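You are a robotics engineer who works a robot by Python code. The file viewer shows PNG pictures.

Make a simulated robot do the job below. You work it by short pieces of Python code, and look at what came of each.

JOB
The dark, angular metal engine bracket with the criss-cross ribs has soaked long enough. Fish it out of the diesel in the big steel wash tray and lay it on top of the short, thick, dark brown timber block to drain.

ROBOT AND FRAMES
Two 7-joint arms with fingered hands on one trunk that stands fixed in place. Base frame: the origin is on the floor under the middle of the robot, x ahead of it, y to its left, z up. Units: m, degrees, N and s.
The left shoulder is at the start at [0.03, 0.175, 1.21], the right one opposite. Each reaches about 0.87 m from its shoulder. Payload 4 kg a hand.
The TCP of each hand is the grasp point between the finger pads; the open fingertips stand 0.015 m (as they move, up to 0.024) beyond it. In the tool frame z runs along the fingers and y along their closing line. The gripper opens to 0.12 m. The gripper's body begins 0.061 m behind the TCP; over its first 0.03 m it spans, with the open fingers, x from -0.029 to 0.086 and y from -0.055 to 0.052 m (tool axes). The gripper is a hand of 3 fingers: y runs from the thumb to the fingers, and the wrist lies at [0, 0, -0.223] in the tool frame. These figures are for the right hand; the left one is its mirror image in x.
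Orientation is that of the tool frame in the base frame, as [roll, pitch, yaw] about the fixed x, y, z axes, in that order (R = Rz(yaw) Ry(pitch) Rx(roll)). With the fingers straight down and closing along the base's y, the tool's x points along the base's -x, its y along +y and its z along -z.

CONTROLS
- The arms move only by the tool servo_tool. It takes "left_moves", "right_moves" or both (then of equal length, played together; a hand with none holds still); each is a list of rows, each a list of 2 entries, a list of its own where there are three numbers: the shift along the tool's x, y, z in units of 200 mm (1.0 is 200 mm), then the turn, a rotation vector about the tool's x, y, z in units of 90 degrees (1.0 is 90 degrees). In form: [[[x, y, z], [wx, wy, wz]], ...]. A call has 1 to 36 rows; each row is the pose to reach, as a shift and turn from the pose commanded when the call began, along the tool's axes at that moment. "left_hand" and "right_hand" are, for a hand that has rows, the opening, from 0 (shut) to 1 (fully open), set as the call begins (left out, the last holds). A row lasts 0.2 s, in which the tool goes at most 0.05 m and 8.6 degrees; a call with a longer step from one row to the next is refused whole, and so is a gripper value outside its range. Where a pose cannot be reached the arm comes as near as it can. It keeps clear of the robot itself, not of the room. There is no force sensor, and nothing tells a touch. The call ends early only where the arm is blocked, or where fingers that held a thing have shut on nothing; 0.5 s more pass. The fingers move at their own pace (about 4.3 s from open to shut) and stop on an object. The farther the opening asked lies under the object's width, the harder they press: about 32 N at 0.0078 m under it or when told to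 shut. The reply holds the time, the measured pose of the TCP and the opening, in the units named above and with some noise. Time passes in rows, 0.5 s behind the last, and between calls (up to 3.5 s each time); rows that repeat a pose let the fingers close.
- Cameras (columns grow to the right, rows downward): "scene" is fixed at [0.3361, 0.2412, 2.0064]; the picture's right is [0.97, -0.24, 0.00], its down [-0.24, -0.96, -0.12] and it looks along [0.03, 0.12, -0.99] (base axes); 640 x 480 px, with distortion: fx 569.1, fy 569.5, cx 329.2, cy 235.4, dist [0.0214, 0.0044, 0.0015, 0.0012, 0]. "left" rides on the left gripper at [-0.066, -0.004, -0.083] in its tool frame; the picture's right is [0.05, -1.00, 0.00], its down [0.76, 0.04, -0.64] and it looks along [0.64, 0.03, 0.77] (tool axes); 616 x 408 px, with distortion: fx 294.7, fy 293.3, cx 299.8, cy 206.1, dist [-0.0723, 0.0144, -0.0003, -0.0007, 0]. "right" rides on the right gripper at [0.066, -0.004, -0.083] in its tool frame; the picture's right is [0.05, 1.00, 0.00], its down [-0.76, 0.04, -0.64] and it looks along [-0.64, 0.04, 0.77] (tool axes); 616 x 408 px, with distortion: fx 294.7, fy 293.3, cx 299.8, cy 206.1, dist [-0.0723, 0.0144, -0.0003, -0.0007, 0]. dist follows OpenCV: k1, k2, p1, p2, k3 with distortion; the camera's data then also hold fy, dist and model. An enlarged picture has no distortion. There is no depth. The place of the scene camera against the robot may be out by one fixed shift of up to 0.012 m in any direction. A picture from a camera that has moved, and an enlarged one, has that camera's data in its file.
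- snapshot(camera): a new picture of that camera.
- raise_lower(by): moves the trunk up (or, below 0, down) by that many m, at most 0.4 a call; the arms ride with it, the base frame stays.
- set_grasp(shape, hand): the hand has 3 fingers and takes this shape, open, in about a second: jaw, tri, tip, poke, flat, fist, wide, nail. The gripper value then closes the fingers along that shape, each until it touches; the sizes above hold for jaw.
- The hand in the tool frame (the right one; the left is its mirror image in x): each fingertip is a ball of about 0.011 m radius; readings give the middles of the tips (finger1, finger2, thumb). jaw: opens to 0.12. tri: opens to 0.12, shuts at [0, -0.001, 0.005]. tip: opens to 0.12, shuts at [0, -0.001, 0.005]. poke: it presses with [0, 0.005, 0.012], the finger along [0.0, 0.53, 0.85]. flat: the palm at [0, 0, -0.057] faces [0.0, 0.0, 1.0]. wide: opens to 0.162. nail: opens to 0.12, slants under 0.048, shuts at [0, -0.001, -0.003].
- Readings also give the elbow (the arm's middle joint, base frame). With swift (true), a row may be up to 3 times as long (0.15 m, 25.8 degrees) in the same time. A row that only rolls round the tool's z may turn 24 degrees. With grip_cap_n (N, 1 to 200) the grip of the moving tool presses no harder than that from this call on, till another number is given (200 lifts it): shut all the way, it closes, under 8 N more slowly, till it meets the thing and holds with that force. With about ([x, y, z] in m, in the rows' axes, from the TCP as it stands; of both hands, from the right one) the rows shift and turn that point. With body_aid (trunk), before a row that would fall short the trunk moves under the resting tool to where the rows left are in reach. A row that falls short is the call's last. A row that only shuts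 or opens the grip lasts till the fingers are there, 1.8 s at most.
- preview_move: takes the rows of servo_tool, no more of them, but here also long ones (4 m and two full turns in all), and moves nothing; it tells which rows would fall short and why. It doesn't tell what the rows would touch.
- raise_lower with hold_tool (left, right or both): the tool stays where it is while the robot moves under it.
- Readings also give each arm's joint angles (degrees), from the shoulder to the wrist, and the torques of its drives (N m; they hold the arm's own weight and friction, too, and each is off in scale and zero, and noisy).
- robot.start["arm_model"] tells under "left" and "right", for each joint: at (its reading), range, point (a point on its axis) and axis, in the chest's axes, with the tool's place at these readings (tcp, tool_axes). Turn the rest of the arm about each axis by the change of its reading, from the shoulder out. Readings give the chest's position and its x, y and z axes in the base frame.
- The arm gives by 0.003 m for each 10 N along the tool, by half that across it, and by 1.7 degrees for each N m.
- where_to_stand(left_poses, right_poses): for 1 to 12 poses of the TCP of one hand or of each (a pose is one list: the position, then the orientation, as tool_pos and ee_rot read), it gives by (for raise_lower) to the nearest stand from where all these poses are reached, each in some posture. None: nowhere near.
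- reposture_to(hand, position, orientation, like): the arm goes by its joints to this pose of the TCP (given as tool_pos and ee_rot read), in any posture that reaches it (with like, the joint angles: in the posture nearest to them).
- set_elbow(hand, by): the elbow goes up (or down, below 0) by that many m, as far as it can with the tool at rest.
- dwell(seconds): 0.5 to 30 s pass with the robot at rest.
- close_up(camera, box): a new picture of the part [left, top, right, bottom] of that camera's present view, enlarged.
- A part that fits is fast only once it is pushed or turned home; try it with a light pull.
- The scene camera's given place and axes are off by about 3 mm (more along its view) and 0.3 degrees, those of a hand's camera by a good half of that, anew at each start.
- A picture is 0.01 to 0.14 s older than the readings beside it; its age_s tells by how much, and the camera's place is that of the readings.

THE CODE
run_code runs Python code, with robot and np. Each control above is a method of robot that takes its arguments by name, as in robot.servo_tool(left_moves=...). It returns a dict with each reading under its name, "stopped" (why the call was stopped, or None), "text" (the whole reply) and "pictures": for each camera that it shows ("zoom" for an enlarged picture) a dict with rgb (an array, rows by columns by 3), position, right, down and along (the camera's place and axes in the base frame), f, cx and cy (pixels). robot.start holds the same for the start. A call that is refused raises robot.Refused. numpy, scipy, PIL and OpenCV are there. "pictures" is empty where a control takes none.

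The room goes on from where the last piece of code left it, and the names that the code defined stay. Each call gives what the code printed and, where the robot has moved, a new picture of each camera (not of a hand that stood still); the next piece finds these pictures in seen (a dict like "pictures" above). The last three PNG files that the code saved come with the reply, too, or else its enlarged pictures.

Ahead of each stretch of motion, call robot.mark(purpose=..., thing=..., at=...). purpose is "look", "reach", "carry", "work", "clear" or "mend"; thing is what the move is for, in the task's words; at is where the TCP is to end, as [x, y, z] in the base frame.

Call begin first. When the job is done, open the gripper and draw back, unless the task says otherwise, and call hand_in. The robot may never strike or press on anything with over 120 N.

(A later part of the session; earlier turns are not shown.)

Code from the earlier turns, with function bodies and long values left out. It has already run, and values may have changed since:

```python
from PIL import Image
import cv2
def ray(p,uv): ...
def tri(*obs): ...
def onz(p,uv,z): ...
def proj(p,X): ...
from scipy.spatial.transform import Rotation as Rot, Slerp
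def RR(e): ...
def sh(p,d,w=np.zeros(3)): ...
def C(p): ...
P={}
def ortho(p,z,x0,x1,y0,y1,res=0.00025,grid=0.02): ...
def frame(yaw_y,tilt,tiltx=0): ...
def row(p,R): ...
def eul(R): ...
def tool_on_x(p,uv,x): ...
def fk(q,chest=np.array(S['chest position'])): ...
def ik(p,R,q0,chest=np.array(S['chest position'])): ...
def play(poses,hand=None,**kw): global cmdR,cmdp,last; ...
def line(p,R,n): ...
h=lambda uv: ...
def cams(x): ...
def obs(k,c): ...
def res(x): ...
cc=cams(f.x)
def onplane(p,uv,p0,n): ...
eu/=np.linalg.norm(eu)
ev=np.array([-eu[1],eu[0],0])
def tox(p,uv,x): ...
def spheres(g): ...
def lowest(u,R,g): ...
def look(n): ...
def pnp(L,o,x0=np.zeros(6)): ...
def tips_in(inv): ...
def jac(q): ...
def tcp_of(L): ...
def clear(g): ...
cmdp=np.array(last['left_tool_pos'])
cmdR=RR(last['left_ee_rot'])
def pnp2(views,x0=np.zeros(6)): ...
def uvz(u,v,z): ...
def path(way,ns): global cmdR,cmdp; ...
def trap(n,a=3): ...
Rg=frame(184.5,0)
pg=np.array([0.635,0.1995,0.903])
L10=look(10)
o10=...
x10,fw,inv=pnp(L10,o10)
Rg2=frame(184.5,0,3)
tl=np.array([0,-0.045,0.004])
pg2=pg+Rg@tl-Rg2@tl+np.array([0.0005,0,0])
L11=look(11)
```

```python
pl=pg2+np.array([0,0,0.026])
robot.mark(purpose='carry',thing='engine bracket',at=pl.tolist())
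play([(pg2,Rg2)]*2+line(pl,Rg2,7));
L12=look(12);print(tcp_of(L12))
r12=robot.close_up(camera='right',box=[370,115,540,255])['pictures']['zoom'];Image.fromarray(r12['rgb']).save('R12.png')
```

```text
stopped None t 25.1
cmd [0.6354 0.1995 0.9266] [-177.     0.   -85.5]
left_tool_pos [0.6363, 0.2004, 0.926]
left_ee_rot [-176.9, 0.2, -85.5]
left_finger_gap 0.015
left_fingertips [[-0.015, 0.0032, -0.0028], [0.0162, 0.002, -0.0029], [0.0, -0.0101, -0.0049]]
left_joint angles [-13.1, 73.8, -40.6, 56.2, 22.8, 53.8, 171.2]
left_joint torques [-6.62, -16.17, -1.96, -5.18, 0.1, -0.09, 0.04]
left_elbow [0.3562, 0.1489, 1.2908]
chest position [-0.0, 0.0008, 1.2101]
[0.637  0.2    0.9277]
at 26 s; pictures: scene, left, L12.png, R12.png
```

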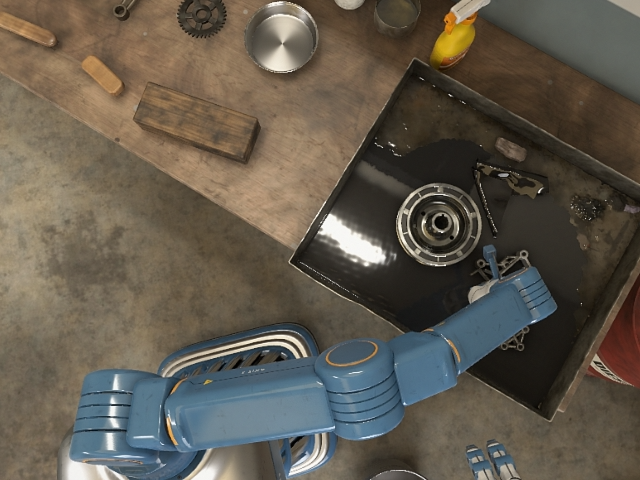

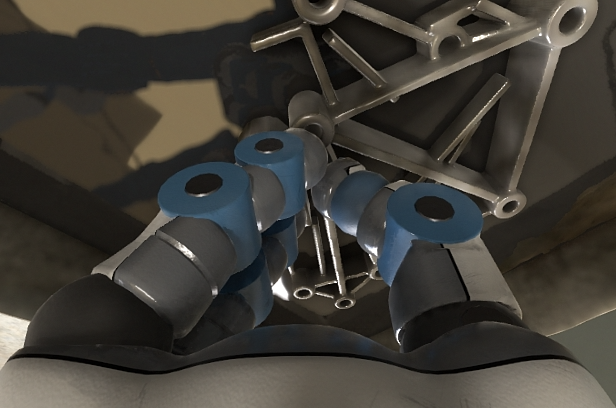

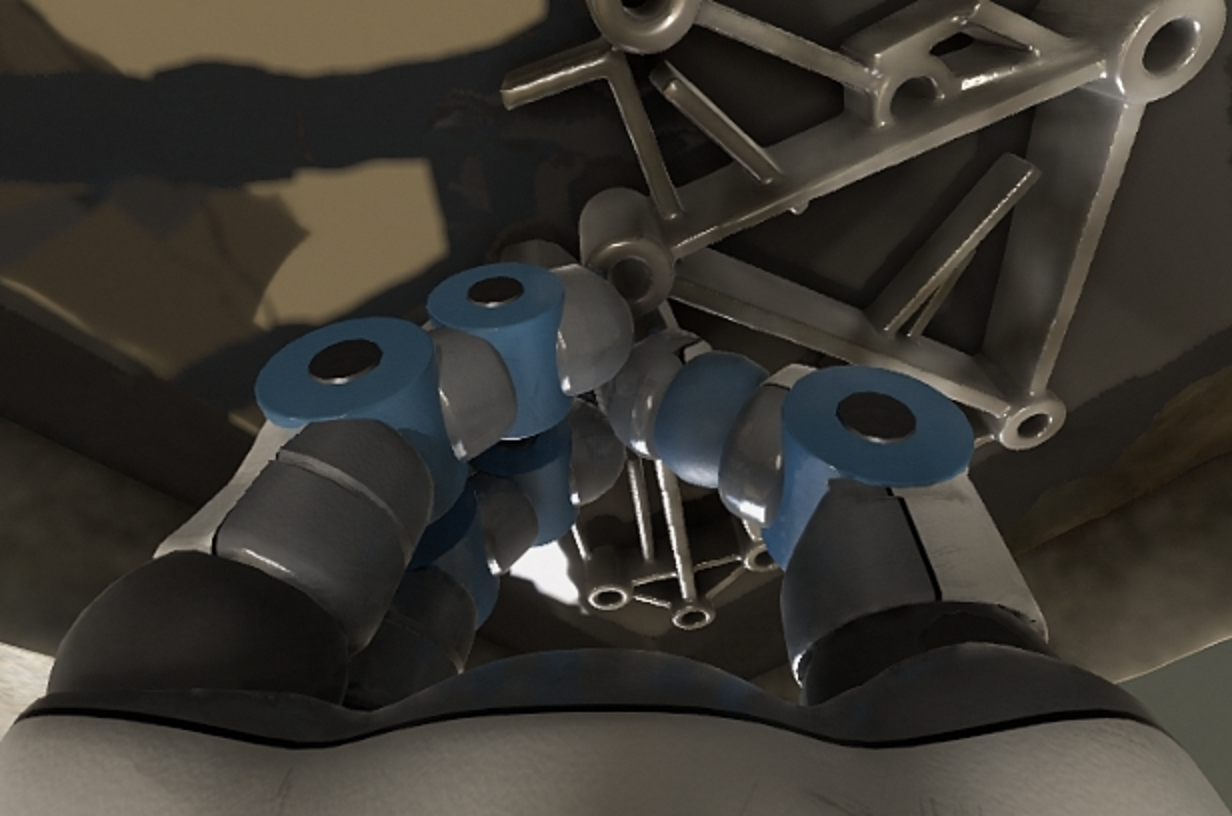

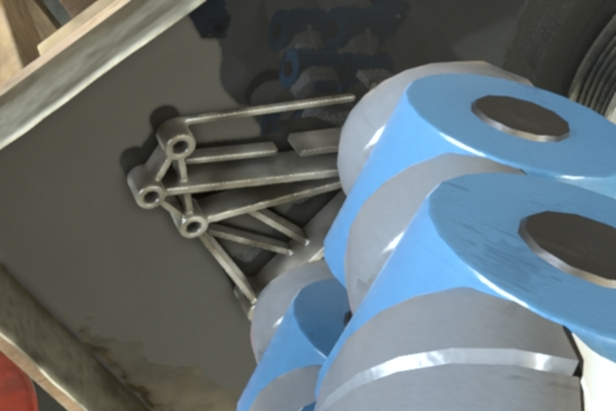

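```python
o12={'A':(632,277),'B':(1034,423),'D':(693,617),'E':(610,598),'G':(1177,42),'C':(763,559),'L':(614,62),'cross':(1034,171)}
x12,fw,inv=pnp(L12,o12,np.array([0,0,0,0,0,-0.3]))
for k in 'ABCDEFG':print(k,fw(P[k]))
zs2=robot.close_up(camera='scene',box=[450,205,580,360])['pictures']['zoom']
th=fw(uvz(0.046,-0.0175,0.903));G=fw(P['G']);d=G-th;d[2]=0;yaw=np.degrees(np.arctan2(d[1],d[0]));dist=np.linalg.norm(d);d/=dist;print(th,yaw,dist)
pc=th+d*0.0545
for ty in(-15,-18,-21):
    R=frame(yaw,ty);p=np.array([pc[0],pc[1],0.905])-0.003*R[:,2]*[1,1,0]
    print(ty,p,np.linalg.norm(p-0.223*R[:,2]-[0.0306,0.175,1.21]))
```

```text
pose [-0.0054 -0.0171 -0.0003] [  0.2594   1.0893 -15.9857] rms 0.9579542080681412
A [0.6431 0.2175 0.9155]
B [0.7465 0.1767 0.9106]
C [0.6911 0.1207 0.9059]
D [0.6716 0.0916 0.9077]
E [0.6436 0.0997 0.9046]
F [0.6436 0.2616 0.912 ]
G [0.7268 0.2583 0.9139]
[0.6793 0.1845 0.9026] 57.20447369257456 0.08785145419492359
-15 [0.7081 0.2307 0.905 ] 0.6412797885941276
-18 [0.708  0.2308 0.905 ] 0.6332813016321921
-21 [0.7079 0.2309 0.905 ] 0.6256340839028158
at 26 s; pictures: 084_zoom.png
```

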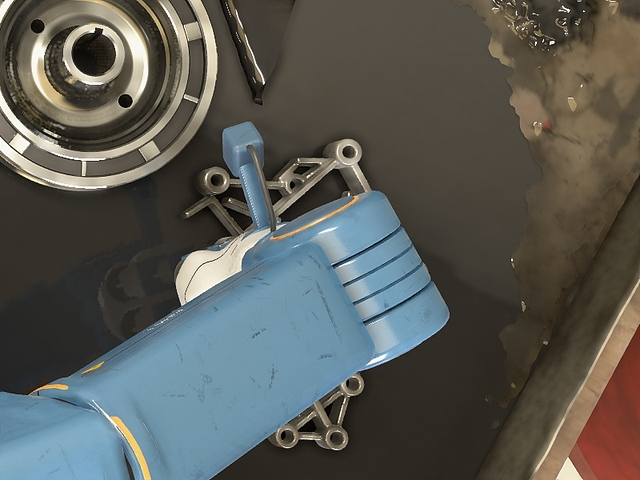

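```python
Rg=frame(57.2,-20);pre=np.array([0.708,0.2308,0.950])
n=19;sl=Slerp([0,1],Rot.from_matrix([cmdR,Rg]));ps=[]
for i,u in enumerate(np.minimum(trap(n),1)):
    p=cmdp+(pre-cmdp)*u;p[2]+=0.025*np.sin(np.pi*((i+1)/n)**0.55);ps.append((p,sl(u).as_matrix()))
print(robot.preview_move(left_moves=[row(*a) for a in ps]+[row(pre-[0,0,0.05],Rg)])['text'])
robot.mark(purpose='mend',thing='engine bracket',at=pre.tolist())
play(ps,hand=0.72);
L13=look(13)
```

```text
every row is in reach
left fingertips at the last pose, as now bent (base frame): [[0.722, 0.223, 0.902], [0.703, 0.245, 0.887], [0.701, 0.217, 0.896]]
stopped None t 29.9
cmd [0.708  0.2308 0.95  ] [180.   20.  147.2]
left_tool_pos [0.7108, 0.2318, 0.9495]
left_ee_rot [-179.9, 19.9, 147.2]
left_finger_gap 0.0876
left_fingertips [[-0.0143, 0.0549, 0.0054], [0.0164, 0.0538, 0.0052], [0.0004, -0.0552, 0.0022]]
left_joint angles [8.2, 72.0, -5.8, 40.5, -0.5, 49.9, 45.5]
left_joint torques [-7.05, -17.89, 1.3, -6.04, 0.43, -0.26, -0.03]
left_elbow [0.3537, 0.2495, 1.2599]
chest position [-0.0002, 0.0007, 1.21]
at 30 s; pictures: scene, left, L13.png
```

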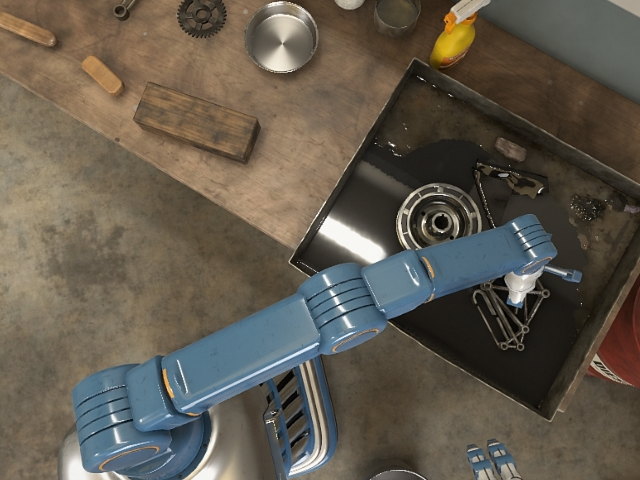

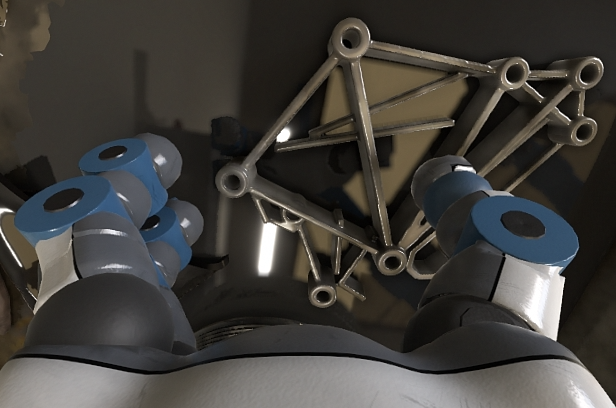

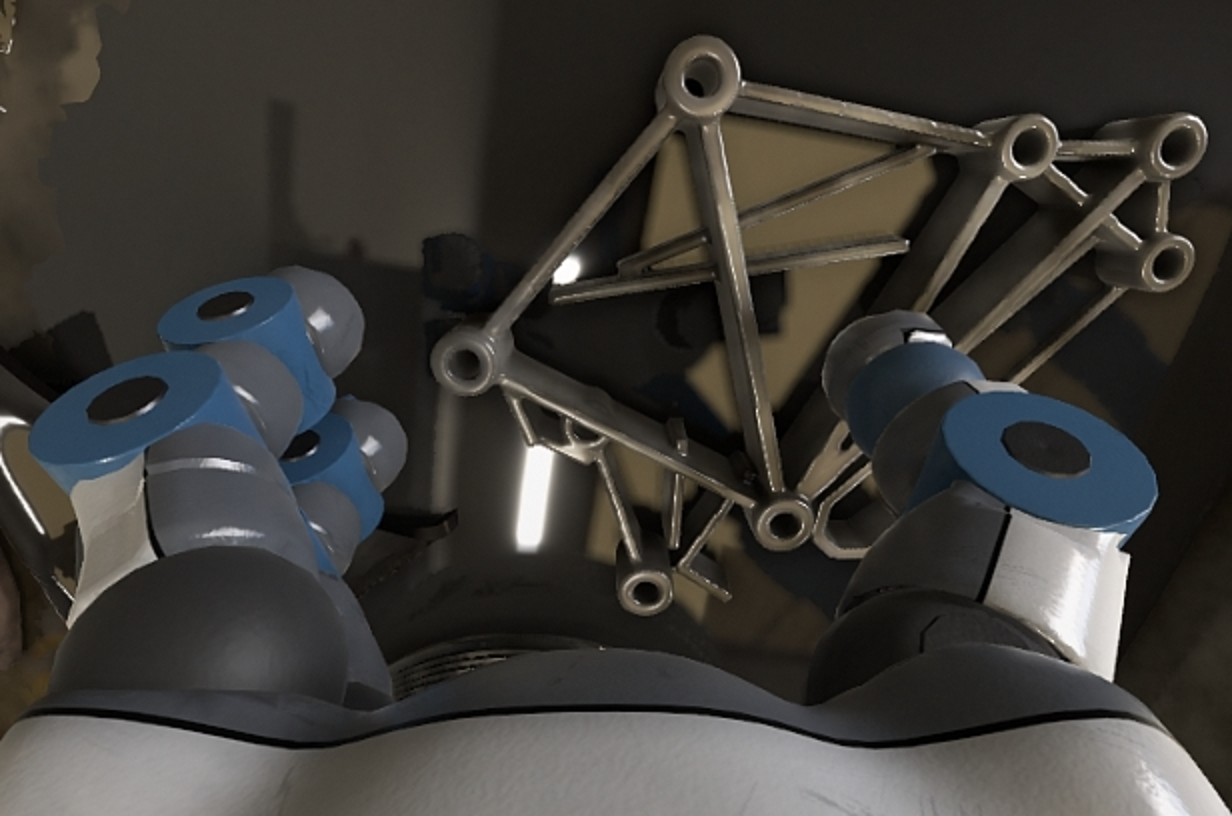

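```python
o13={'A':(783,525),'B':(702,74),'C':(1030,146),'D':(1179,146),'E':(1169,263),'F':(645,594),'G':(462,362),'crossE':(909,246),'cross':(549,297),'L':(681,570)}
x13,fw,inv=pnp(L13,o13,x12);tips_in(inv);print(tcp_of(L13))
print(fw(uvz(0.046,-0.0165,0.903)),fw(P['G']))
print('rag tip',onz(C(zs2),(259,103),0.895))
```

```text
pose [-0.0054 -0.0141 -0.0021] [  0.0732   0.3297 -16.1101] rms 0.473644120779762
u,v,depth mm
 [[ 84.1873  86.2255 -39.5826]
 [ 55.6451  90.737  -29.1555]
 [ 48.2377 -18.9021 -37.5458]]
[0.7104 0.2319 0.9488]
[0.6797 0.1884 0.9009] [0.727  0.2612 0.9124]
rag tip [0.6863 0.3039 0.895 ]
at 30 s; pictures: none, as the robot has not moved
```

```python
Rg=frame(57.2,-17.5,-1.5);pg=np.array([0.7072,0.2333,0.9035])
print(robot.preview_move(left_moves=[row(pg,Rg)])['text'])
robot.mark(purpose='reach',thing='engine bracket',at=pg.tolist())
play(line(pg,Rg,8));
L14=look(14);print(tcp_of(L14))
```

```text
every row is in reach
left fingertips at the last pose, as now bent (base frame): [[0.751, 0.271, 0.904], [0.726, 0.287, 0.894], [0.679, 0.187, 0.899]]
stopped None t 31.7
cmd [0.7072 0.2333 0.9035] [178.4272  17.4938 146.7271]
left_tool_pos [0.7083, 0.2342, 0.9076]
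left_ee_rot [179.0, 17.6, 147.0]
left_finger_gap 0.0875
left_fingertips [[-0.0143, 0.0549, 0.0054], [0.0164, 0.0538, 0.0052], [0.0004, -0.0552, 0.0022]]
left_joint angles [8.7, 78.8, -7.2, 33.8, -1.4, 50.6, 46.0]
left_joint torques [-5.87, -13.89, 0.35, -3.12, 0.08, 0.2, -0.1]
left_elbow [0.3601, 0.2366, 1.2179]
chest position [-0.0005, 0.0008, 1.2101]
[0.7101 0.2348 0.907 ]
at 32 s; pictures: scene, left, L14.png
```

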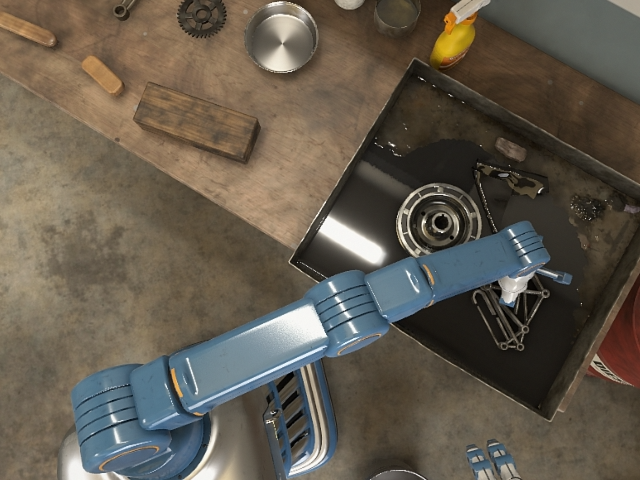

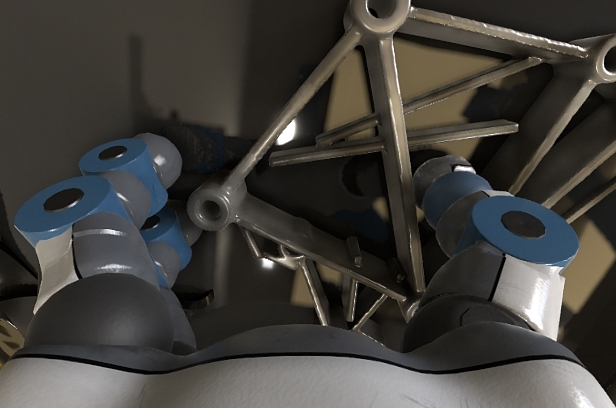

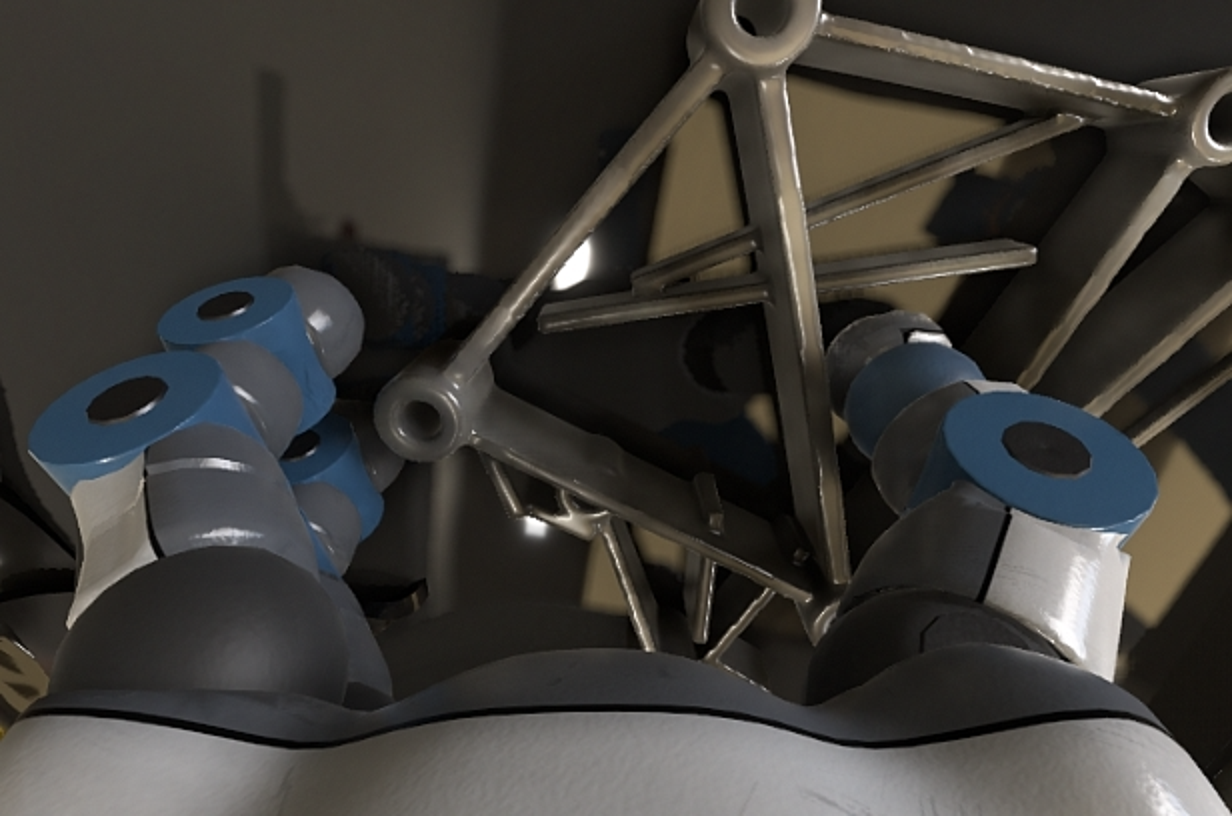

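```python
o14={'B':(766,8),'G':(419,417),'crossE':(1036,258),'cross':(538,325),'cr2':(632,282),'L':(708,662)}
x14,fw,inv=pnp(L14,o14,x13);tips_in(inv)
robot.mark(purpose='reach',thing='engine bracket',at=pg.tolist())
play([(pg,Rg)],hand=0.0,grip_cap_n=16);
L15=look(15);print(tcp_of(L15))
```

```text
pose [-0.006  -0.0132 -0.0022] [ -0.3937   0.2028 -16.2159] rms 1.4957487349105434
u,v,depth mm
 [[ 81.7694  87.0782   1.2119]
 [ 52.8149  91.7746  10.3399]
 [ 46.2011 -18.1197   5.2909]]
stopped None t 34.4
cmd [0.7072 0.2333 0.9035] [178.4272  17.4938 146.7271]
left_tool_pos [0.7079, 0.2324, 0.9073]
left_ee_rot [179.2, 17.5, 147.1]
left_finger_gap 0.0575
left_fingertips [[-0.0205, 0.0295, 0.0038], [0.0195, 0.0345, 0.0046], [0.0004, -0.0471, 0.0025]]
left_joint angles [8.6, 78.7, -7.3, 34.0, -1.3, 50.7, 46.2]
left_joint torques [-4.42, -14.93, -0.6, -4.66, -0.41, -0.4, -0.15]
left_elbow [0.3588, 0.2354, 1.2181]
chest position [-0.0003, 0.0, 1.2098]
[0.7081 0.2334 0.9067]
at 34 s; pictures: scene, left, L15.png
```

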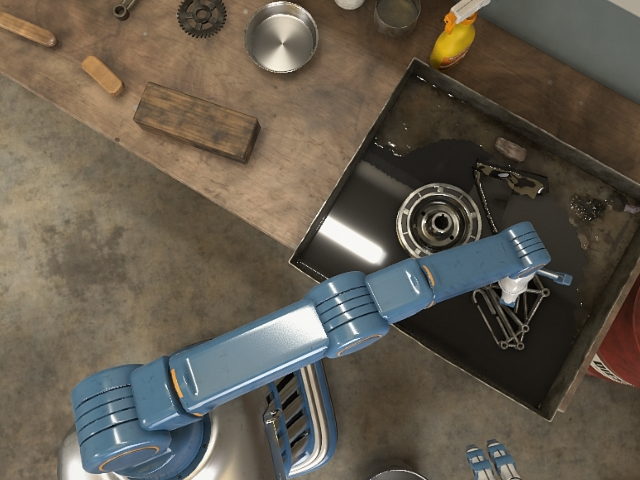

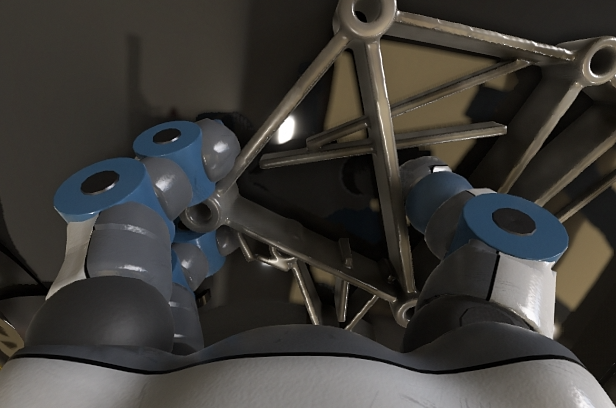

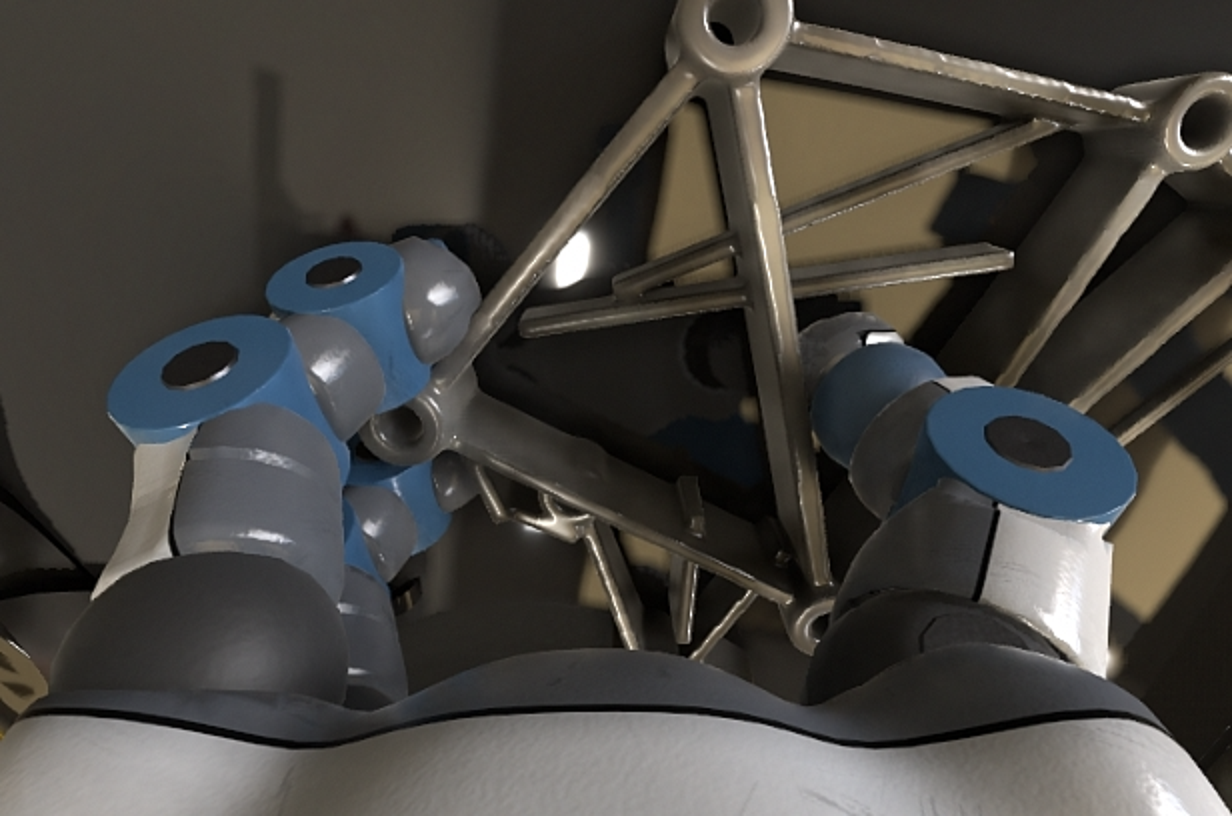

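```python
o15={'B':(738,17),'G':(402,428),'C':(1210,120),'A':(826,626),'crossE':(1013,261),'cross':(519,330),'cr2':(612,287)}
x15,fw,inv=pnp(L15,o15,x14);tips_in(inv)
pl=pg+np.array([0,0,0.012])
robot.mark(purpose='carry',thing='engine bracket',at=pl.tolist())
play(line(pl,Rg,5));
L16=look(16);print(tcp_of(L16))
r16=robot.close_up(camera='right',box=[380,125,490,225])['pictures']['zoom'];Image.fromarray(r16['rgb']).save('R16.png')
```

```text
pose [-0.0065 -0.0111 -0.003 ] [ -0.7996  -1.1233 -15.6061] rms 1.4590271453744659
u,v,depth mm
 [[ 84.7381  57.0308  -0.9659]
 [ 48.3495  69.7652  10.8383]
 [ 49.4324 -13.8529   4.9555]]
stopped None t 35.7
cmd [0.7072 0.2333 0.9155] [178.4272  17.4938 146.7271]
left_tool_pos [0.7087, 0.2348, 0.9138]
left_ee_rot [178.5, 17.4, 146.9]
left_finger_gap 0.0565
left_fingertips [[-0.0198, 0.0297, 0.0039], [0.0195, 0.036, 0.0043], [-0.0001, -0.0449, 0.0026]]
left_joint angles [8.1, 77.1, -7.7, 36.0, -1.6, 49.9, 46.6]
left_joint torques [-7.82, -20.66, 0.8, -6.83, 0.4, -0.58, 0.04]
left_elbow [0.3556, 0.2365, 1.2308]
chest position [0.0009, 0.0008, 1.2101]
[0.7086 0.2342 0.913 ]
at 36 s; pictures: scene, left, L16.png, R16.png
```

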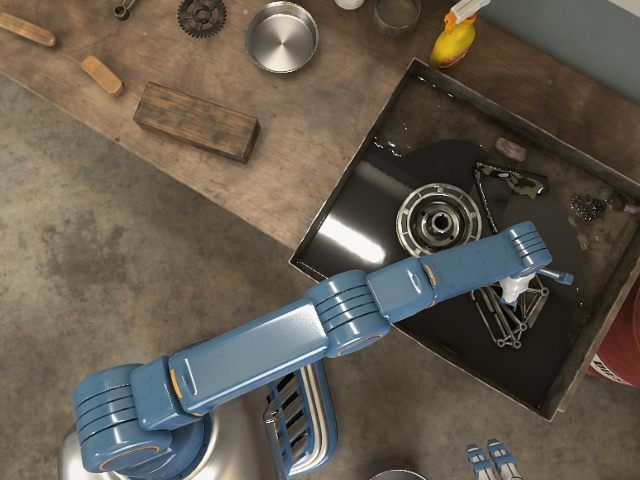

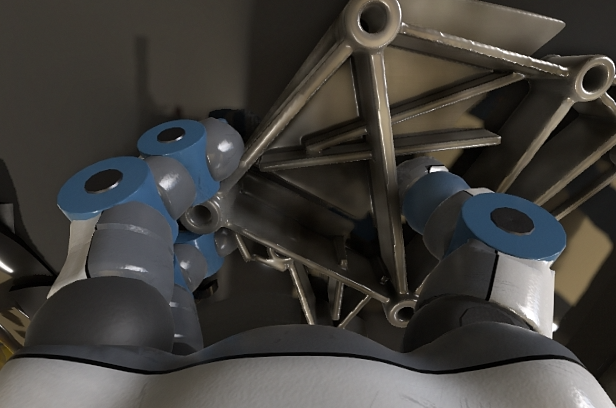

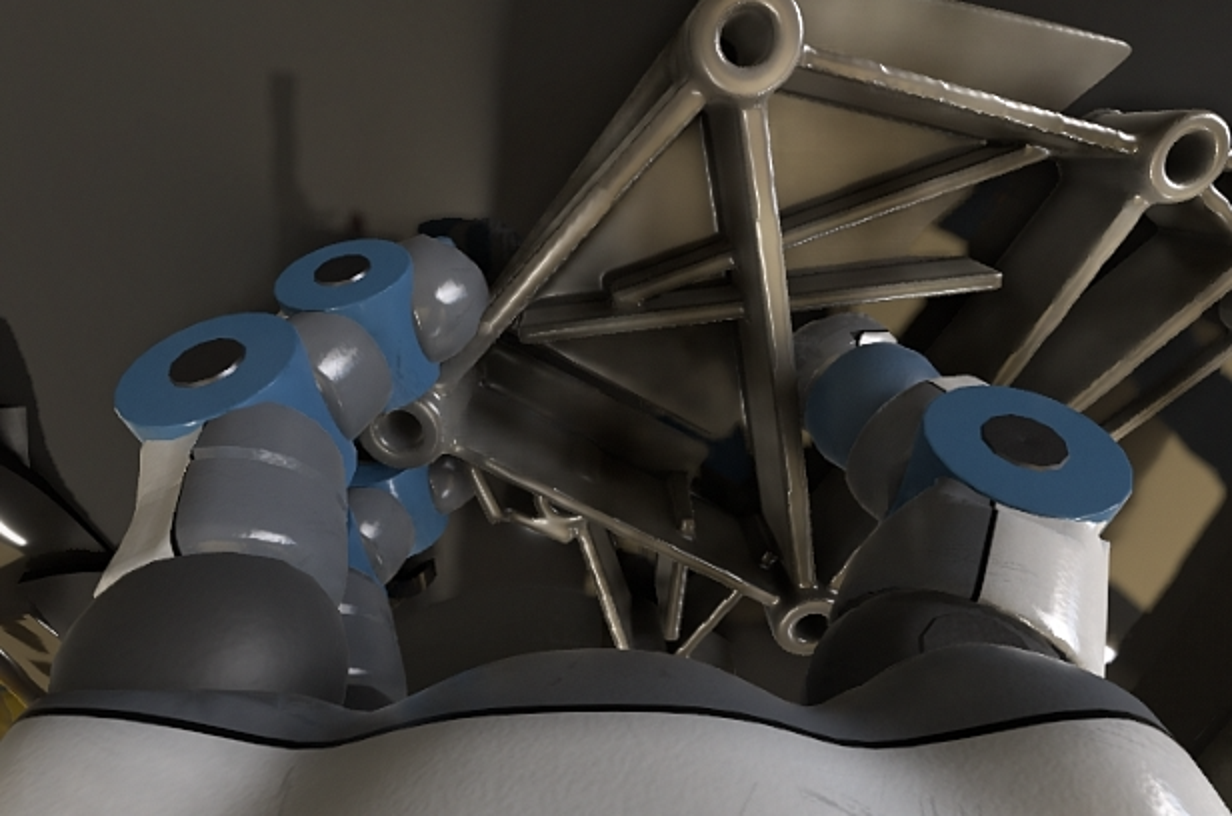

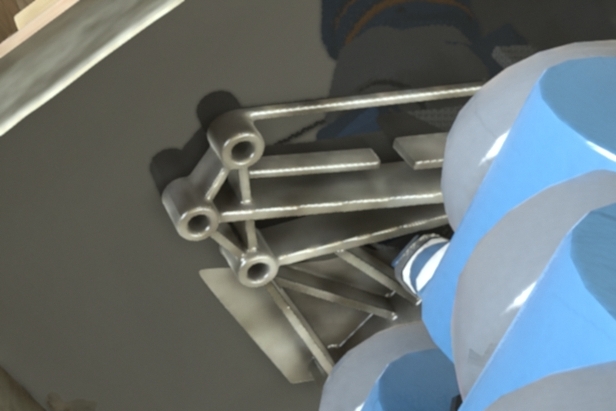

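```python
o16={'B':(749,33),'G':(401,430),'C':(1193,154),'A':(808,629),'crossE':(1001,280),'cross':(519,334),'cr2':(610,297)}
x16,fw,inv=pnp(L16,o16,x15);tips_in(inv)
for k in 'ABCDEFG':print(k,fw(P[k])[2]-P[k][2]+0.0022)
```

```text
pose [-0.0088 -0.0078  0.0007] [  0.5367  -2.8861 -17.727 ] rms 1.31735826450299
u,v,depth mm
 [[ 84.5229  59.33    -0.3344]
 [ 48.1933  71.6852  10.2415]
 [ 53.2385 -11.1226   3.2217]]
A 0.0014189785993289554
B 0.0065662331428611095
C 0.0035857040021951762
D 0.00250190722245127
E 0.001105505988668563
F 0.0015860317866395394
G 0.0058071351275212
at 36 s; pictures: none, as the robot has not moved
```

```python
pl=pg+np.array([0,0,0.024])
robot.mark(purpose='carry',thing='engine bracket',at=pl.tolist())
play(line(pl,Rg,4));
L17=look(17);print(tcp_of(L17))
r17=robot.close_up(camera='right',box=[380,125,490,225])['pictures']['zoom'];Image.fromarray(r17['rgb']).save('R17.png')
```

```text
stopped None t 36.8
cmd [0.7072 0.2333 0.9275] [178.4272  17.4938 146.7271]
left_tool_pos [0.7093, 0.234, 0.9271]
left_ee_rot [178.3, 17.3, 146.7]
left_finger_gap 0.0557
left_fingertips [[-0.0204, 0.0283, 0.004], [0.0202, 0.0371, 0.0039], [-0.0003, -0.0444, 0.0032]]
left_joint angles [7.5, 75.6, -7.9, 37.0, -1.7, 50.4, 46.8]
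left_joint torques [-8.28, -20.37, 1.39, -7.19, 0.61, -0.39, 0.11]
left_elbow [0.3557, 0.2378, 1.2419]
chest position [0.0009, 0.0008, 1.2101]
[0.7107 0.2337 0.9265]
at 37 s; pictures: scene, left, L17.png, R17.png
```

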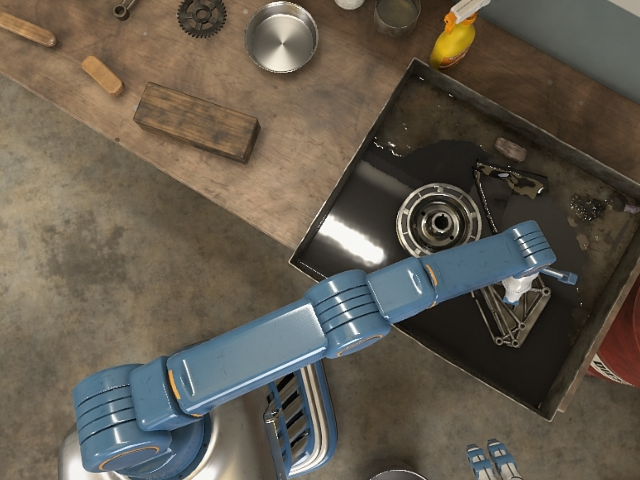

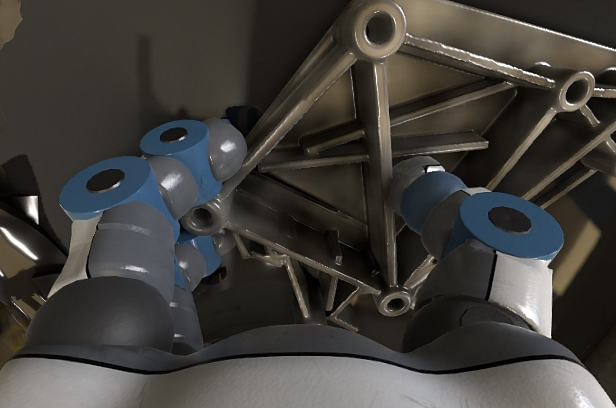

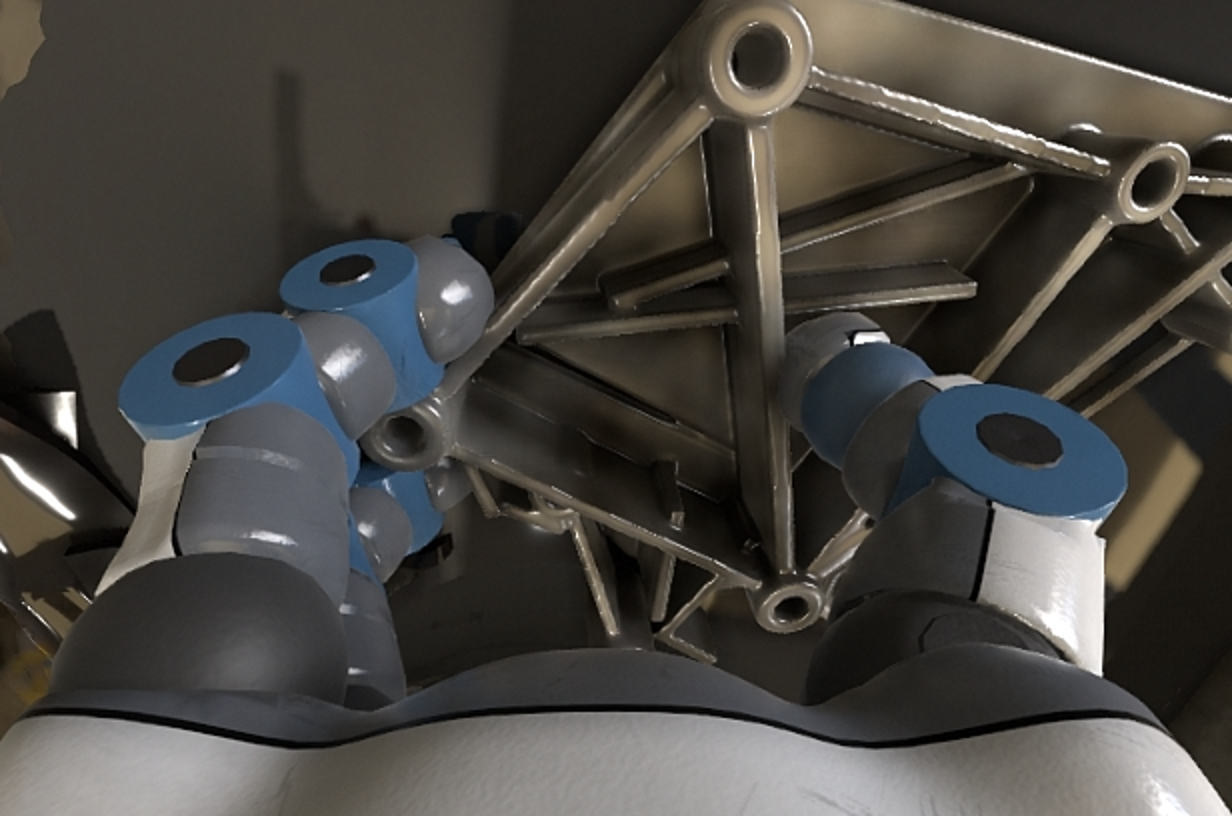

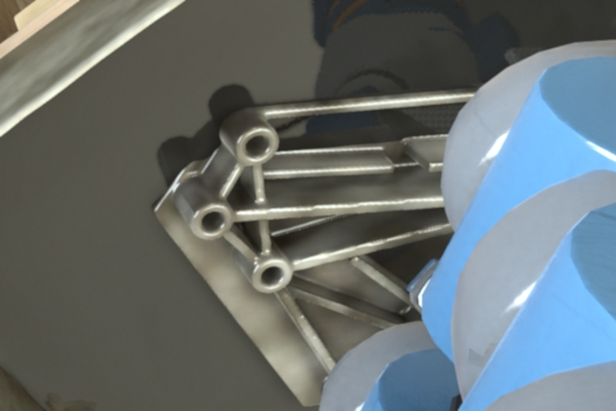

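```python
o17={'B':(760,56),'G':(404,434),'C':(1154,180),'A':(792,608),'crossE':(976,290),'cross':(519,339),'cr2':(607,301),'L':(659,639)}
x17,fw,inv=pnp(L17,o17,x16);tips_in(inv)
for k in list('ABCDEFG')+['hook2','rod_end','L']:print(k,fw(P[k]),round(fw(P[k])[2]-P[k][2]+0.0022,4))
zs3=robot.close_up(camera='scene',box=[455,255,575,365])['pictures']['zoom']
robot.close_up(camera='left',box=[150,90,300,290]);
robot.close_up(camera='left',box=[330,110,520,280]);
```

```text
pose [-0.0087 -0.0064  0.0069] [  2.7998  -7.964  -19.3037] rms 1.3538251503651464
u,v,depth mm
 [[ 84.798   57.7647   0.4112]
 [ 46.4185  71.3115   8.7365]
 [ 55.267  -11.6156  -1.6453]]
A [0.6413 0.2299 0.9185] 0.0057
B [0.7416 0.183  0.9292] 0.0191
C [0.6846 0.1305 0.9143] 0.0095
D [0.6634 0.1027 0.9122] 0.0057
E [0.6368 0.1124 0.9048] 0.002
F [0.6449 0.2739 0.9164] 0.0073
G [0.7264 0.2656 0.9315] 0.019
hook2 [0.6121 0.2049 0.9045] 0.0008
rod_end [0.6198 0.197  0.8917] 0.0015
L [0.6417 0.2637 0.9081] 0.0065
at 37 s; pictures: 104_zoom.png, 105_zoom.png, 106_zoom.png
```

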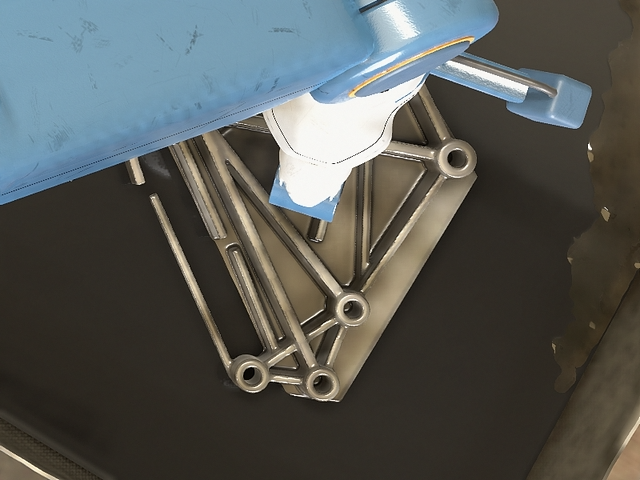

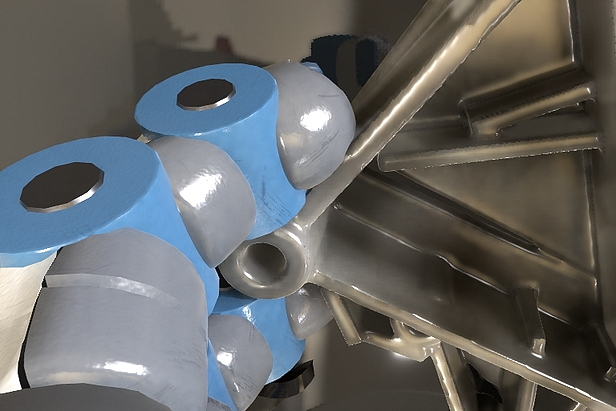

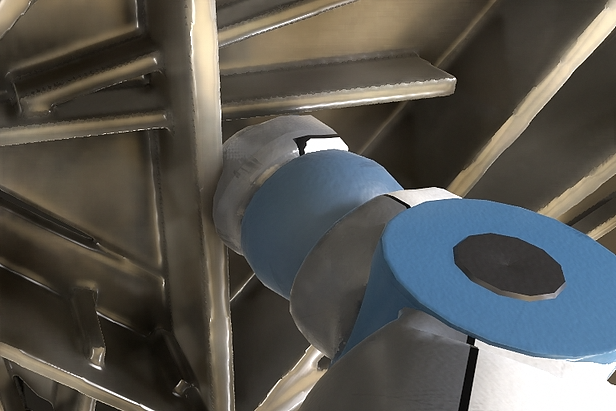

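```python
def bcam(L,x):
    c=np.array([0.68,0.2,0.91]);Rm=Rot.from_rotvec(x[3:]).as_matrix();q=dict(L)
    q['position']=(np.array(L['position'])-c-x[:3])@Rm+c
    for k in('right','down','along'):q[k]=np.array(L[k])@Rm
    return q
def UV(X): return np.array([(X-P['A'])@eu,(X-P['A'])@ev,X[2]])
b12=bcam(L12,x12);b13=bcam(L13,x13);b17=bcam(L17,x17);b16=bcam(L16,x16);b10=bcam(L10,x10)
print('H corner',UV(tri((cc[2],h((241,516))),(cc[1],h((1072,456))),(b13,h((530,444))))[0]))
print('FH at H',UV(tri((cc[2],h((322,541))),(cc[1],h((1003,395))),(b13,h((600,459))),(b12,h((872,78))))[0]))
print('FH at F',UV(tri((cc[2],h((347,688))),(cc[1],h((1088,255))),(b13,h((637,560))),(b12,h((697,14))))[0]))
print('HG at G',UV(tri((cc[2],h((222,440))),(cc[1],h((1037,533))),(b13,h((510,395))),(b12,h((1066,43))))[0]))
for uv in[(845,122),(1035,108)]: print(UV(onz(b12,h(uv),0.8885)))
def orthoB(p,z,name):
    res=0.00025;us=np.arange(-0.05,0.14,res);vs=np.arange(0.1,-0.13,-res);U,V=np.meshgrid(us,vs)
    X=P['A']+U.reshape(-1,1)*eu+V.reshape(-1,1)*ev;X[:,2]=z
    uv=proj(p,X).reshape(*U.shape,2).astype(np.float32)
    im=cv2.remap(np.ascontiguousarray(p['rgb']),uv[...,0],uv[...,1],cv2.INTER_CUBIC)
    im=(255*(im/255.)**0.7).astype(np.uint8)
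    for u in np.arange(-0.04,0.14,0.02):
        cv2.putText(im,'%d'%round(u*1000),(int((u+0.05)/res)-8,12),0,0.4,(0,255,255),1)
        for v in np.arange(-0.12,0.1,0.02): cv2.drawMarker(im,(int((u+0.05)/res),int((0.1-v)/res)),(0,255,255),0,7,1)
    for v in np.arange(-0.12,0.1,0.02):cv2.putText(im,'%d'%round(v*1000),(2,int((0.1-v)/res)+4),0,0.4,(0,255,255),1)
    Image.fromarray(im).save(name);return im
orthoB(cc[0],0.904,'b1.png');orthoB(b17,0.886,'b2.png');orthoB(bcam(C(zs3),x17),0.886,'b3.png');
```

```text
H corner [0.0351 0.0611 0.9057]
FH at H [0.0265 0.0445 0.9033]
FH at F [-0.0059  0.0411  0.9084]
HG at G [0.0511 0.062  0.9077]
[0.0343 0.0363 0.8885]
[0.0703 0.0552 0.8885]
at 37 s; pictures: b1.png, b2.png, b3.png
```

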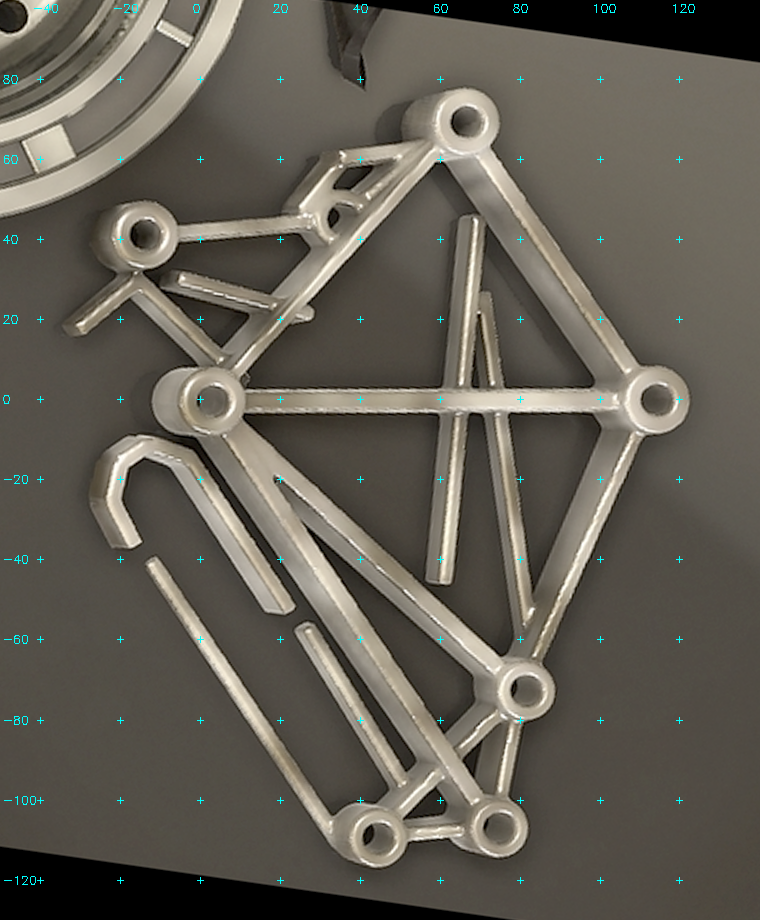

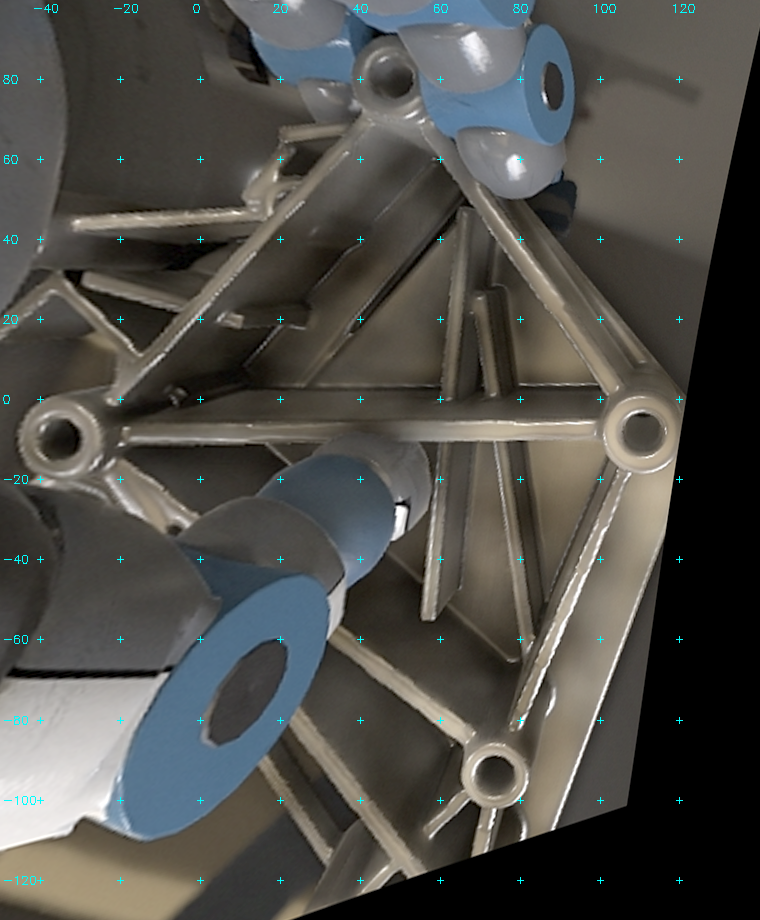

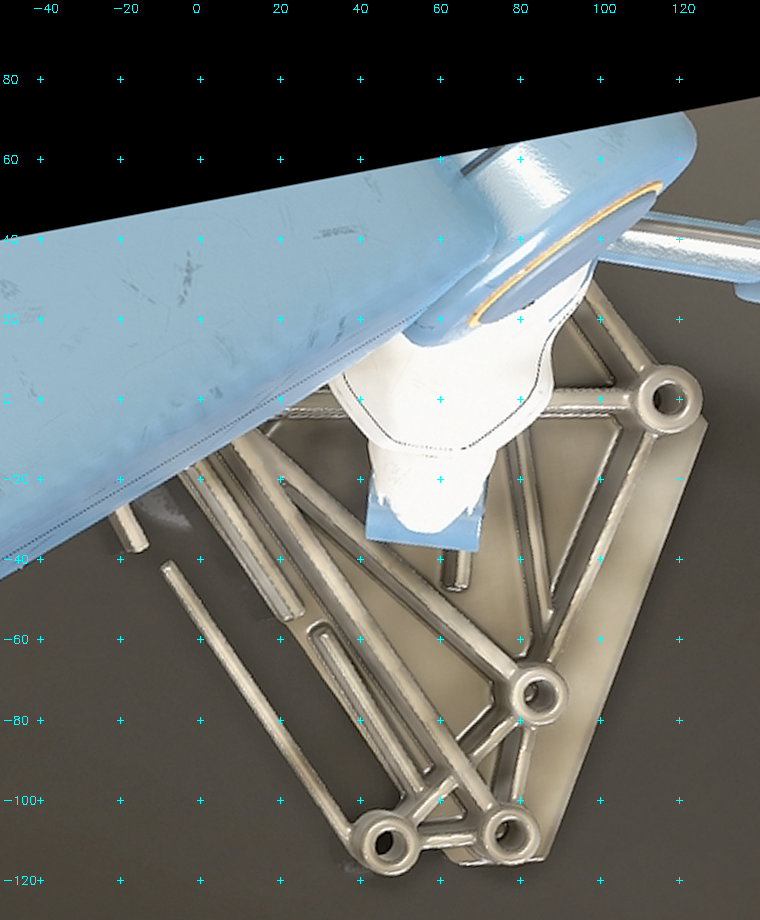

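```python
pd=np.array([0.7072-0.024,0.2333-0.016,0.9045])
robot.mark(purpose='mend',thing='engine bracket',at=pd.tolist())
play(line(pd,Rg,7));
L18=look(18);print(tcp_of(L18))
```

```text
stopped None t 38.7
cmd [0.6832 0.2173 0.9045] [178.4272  17.4938 146.7271]
left_tool_pos [0.6879, 0.2192, 0.9097]
left_ee_rot [178.3, 17.7, 147.0]
left_finger_gap 0.0549
left_fingertips [[-0.0218, 0.0282, 0.0039], [0.0202, 0.0371, 0.0039], [0.0003, -0.0428, 0.0033]]
left_joint angles [6.2, 70.8, -8.2, 51.5, -1.7, 40.7, 47.7]
left_joint torques [-6.37, -11.12, 0.49, -0.98, 0.3, 0.65, 0.08]
left_elbow [0.3533, 0.2362, 1.2657]
chest position [0.001, 0.0002, 1.2092]
[0.6875 0.219  0.9106]
at 39 s; pictures: scene, left, L18.png
```

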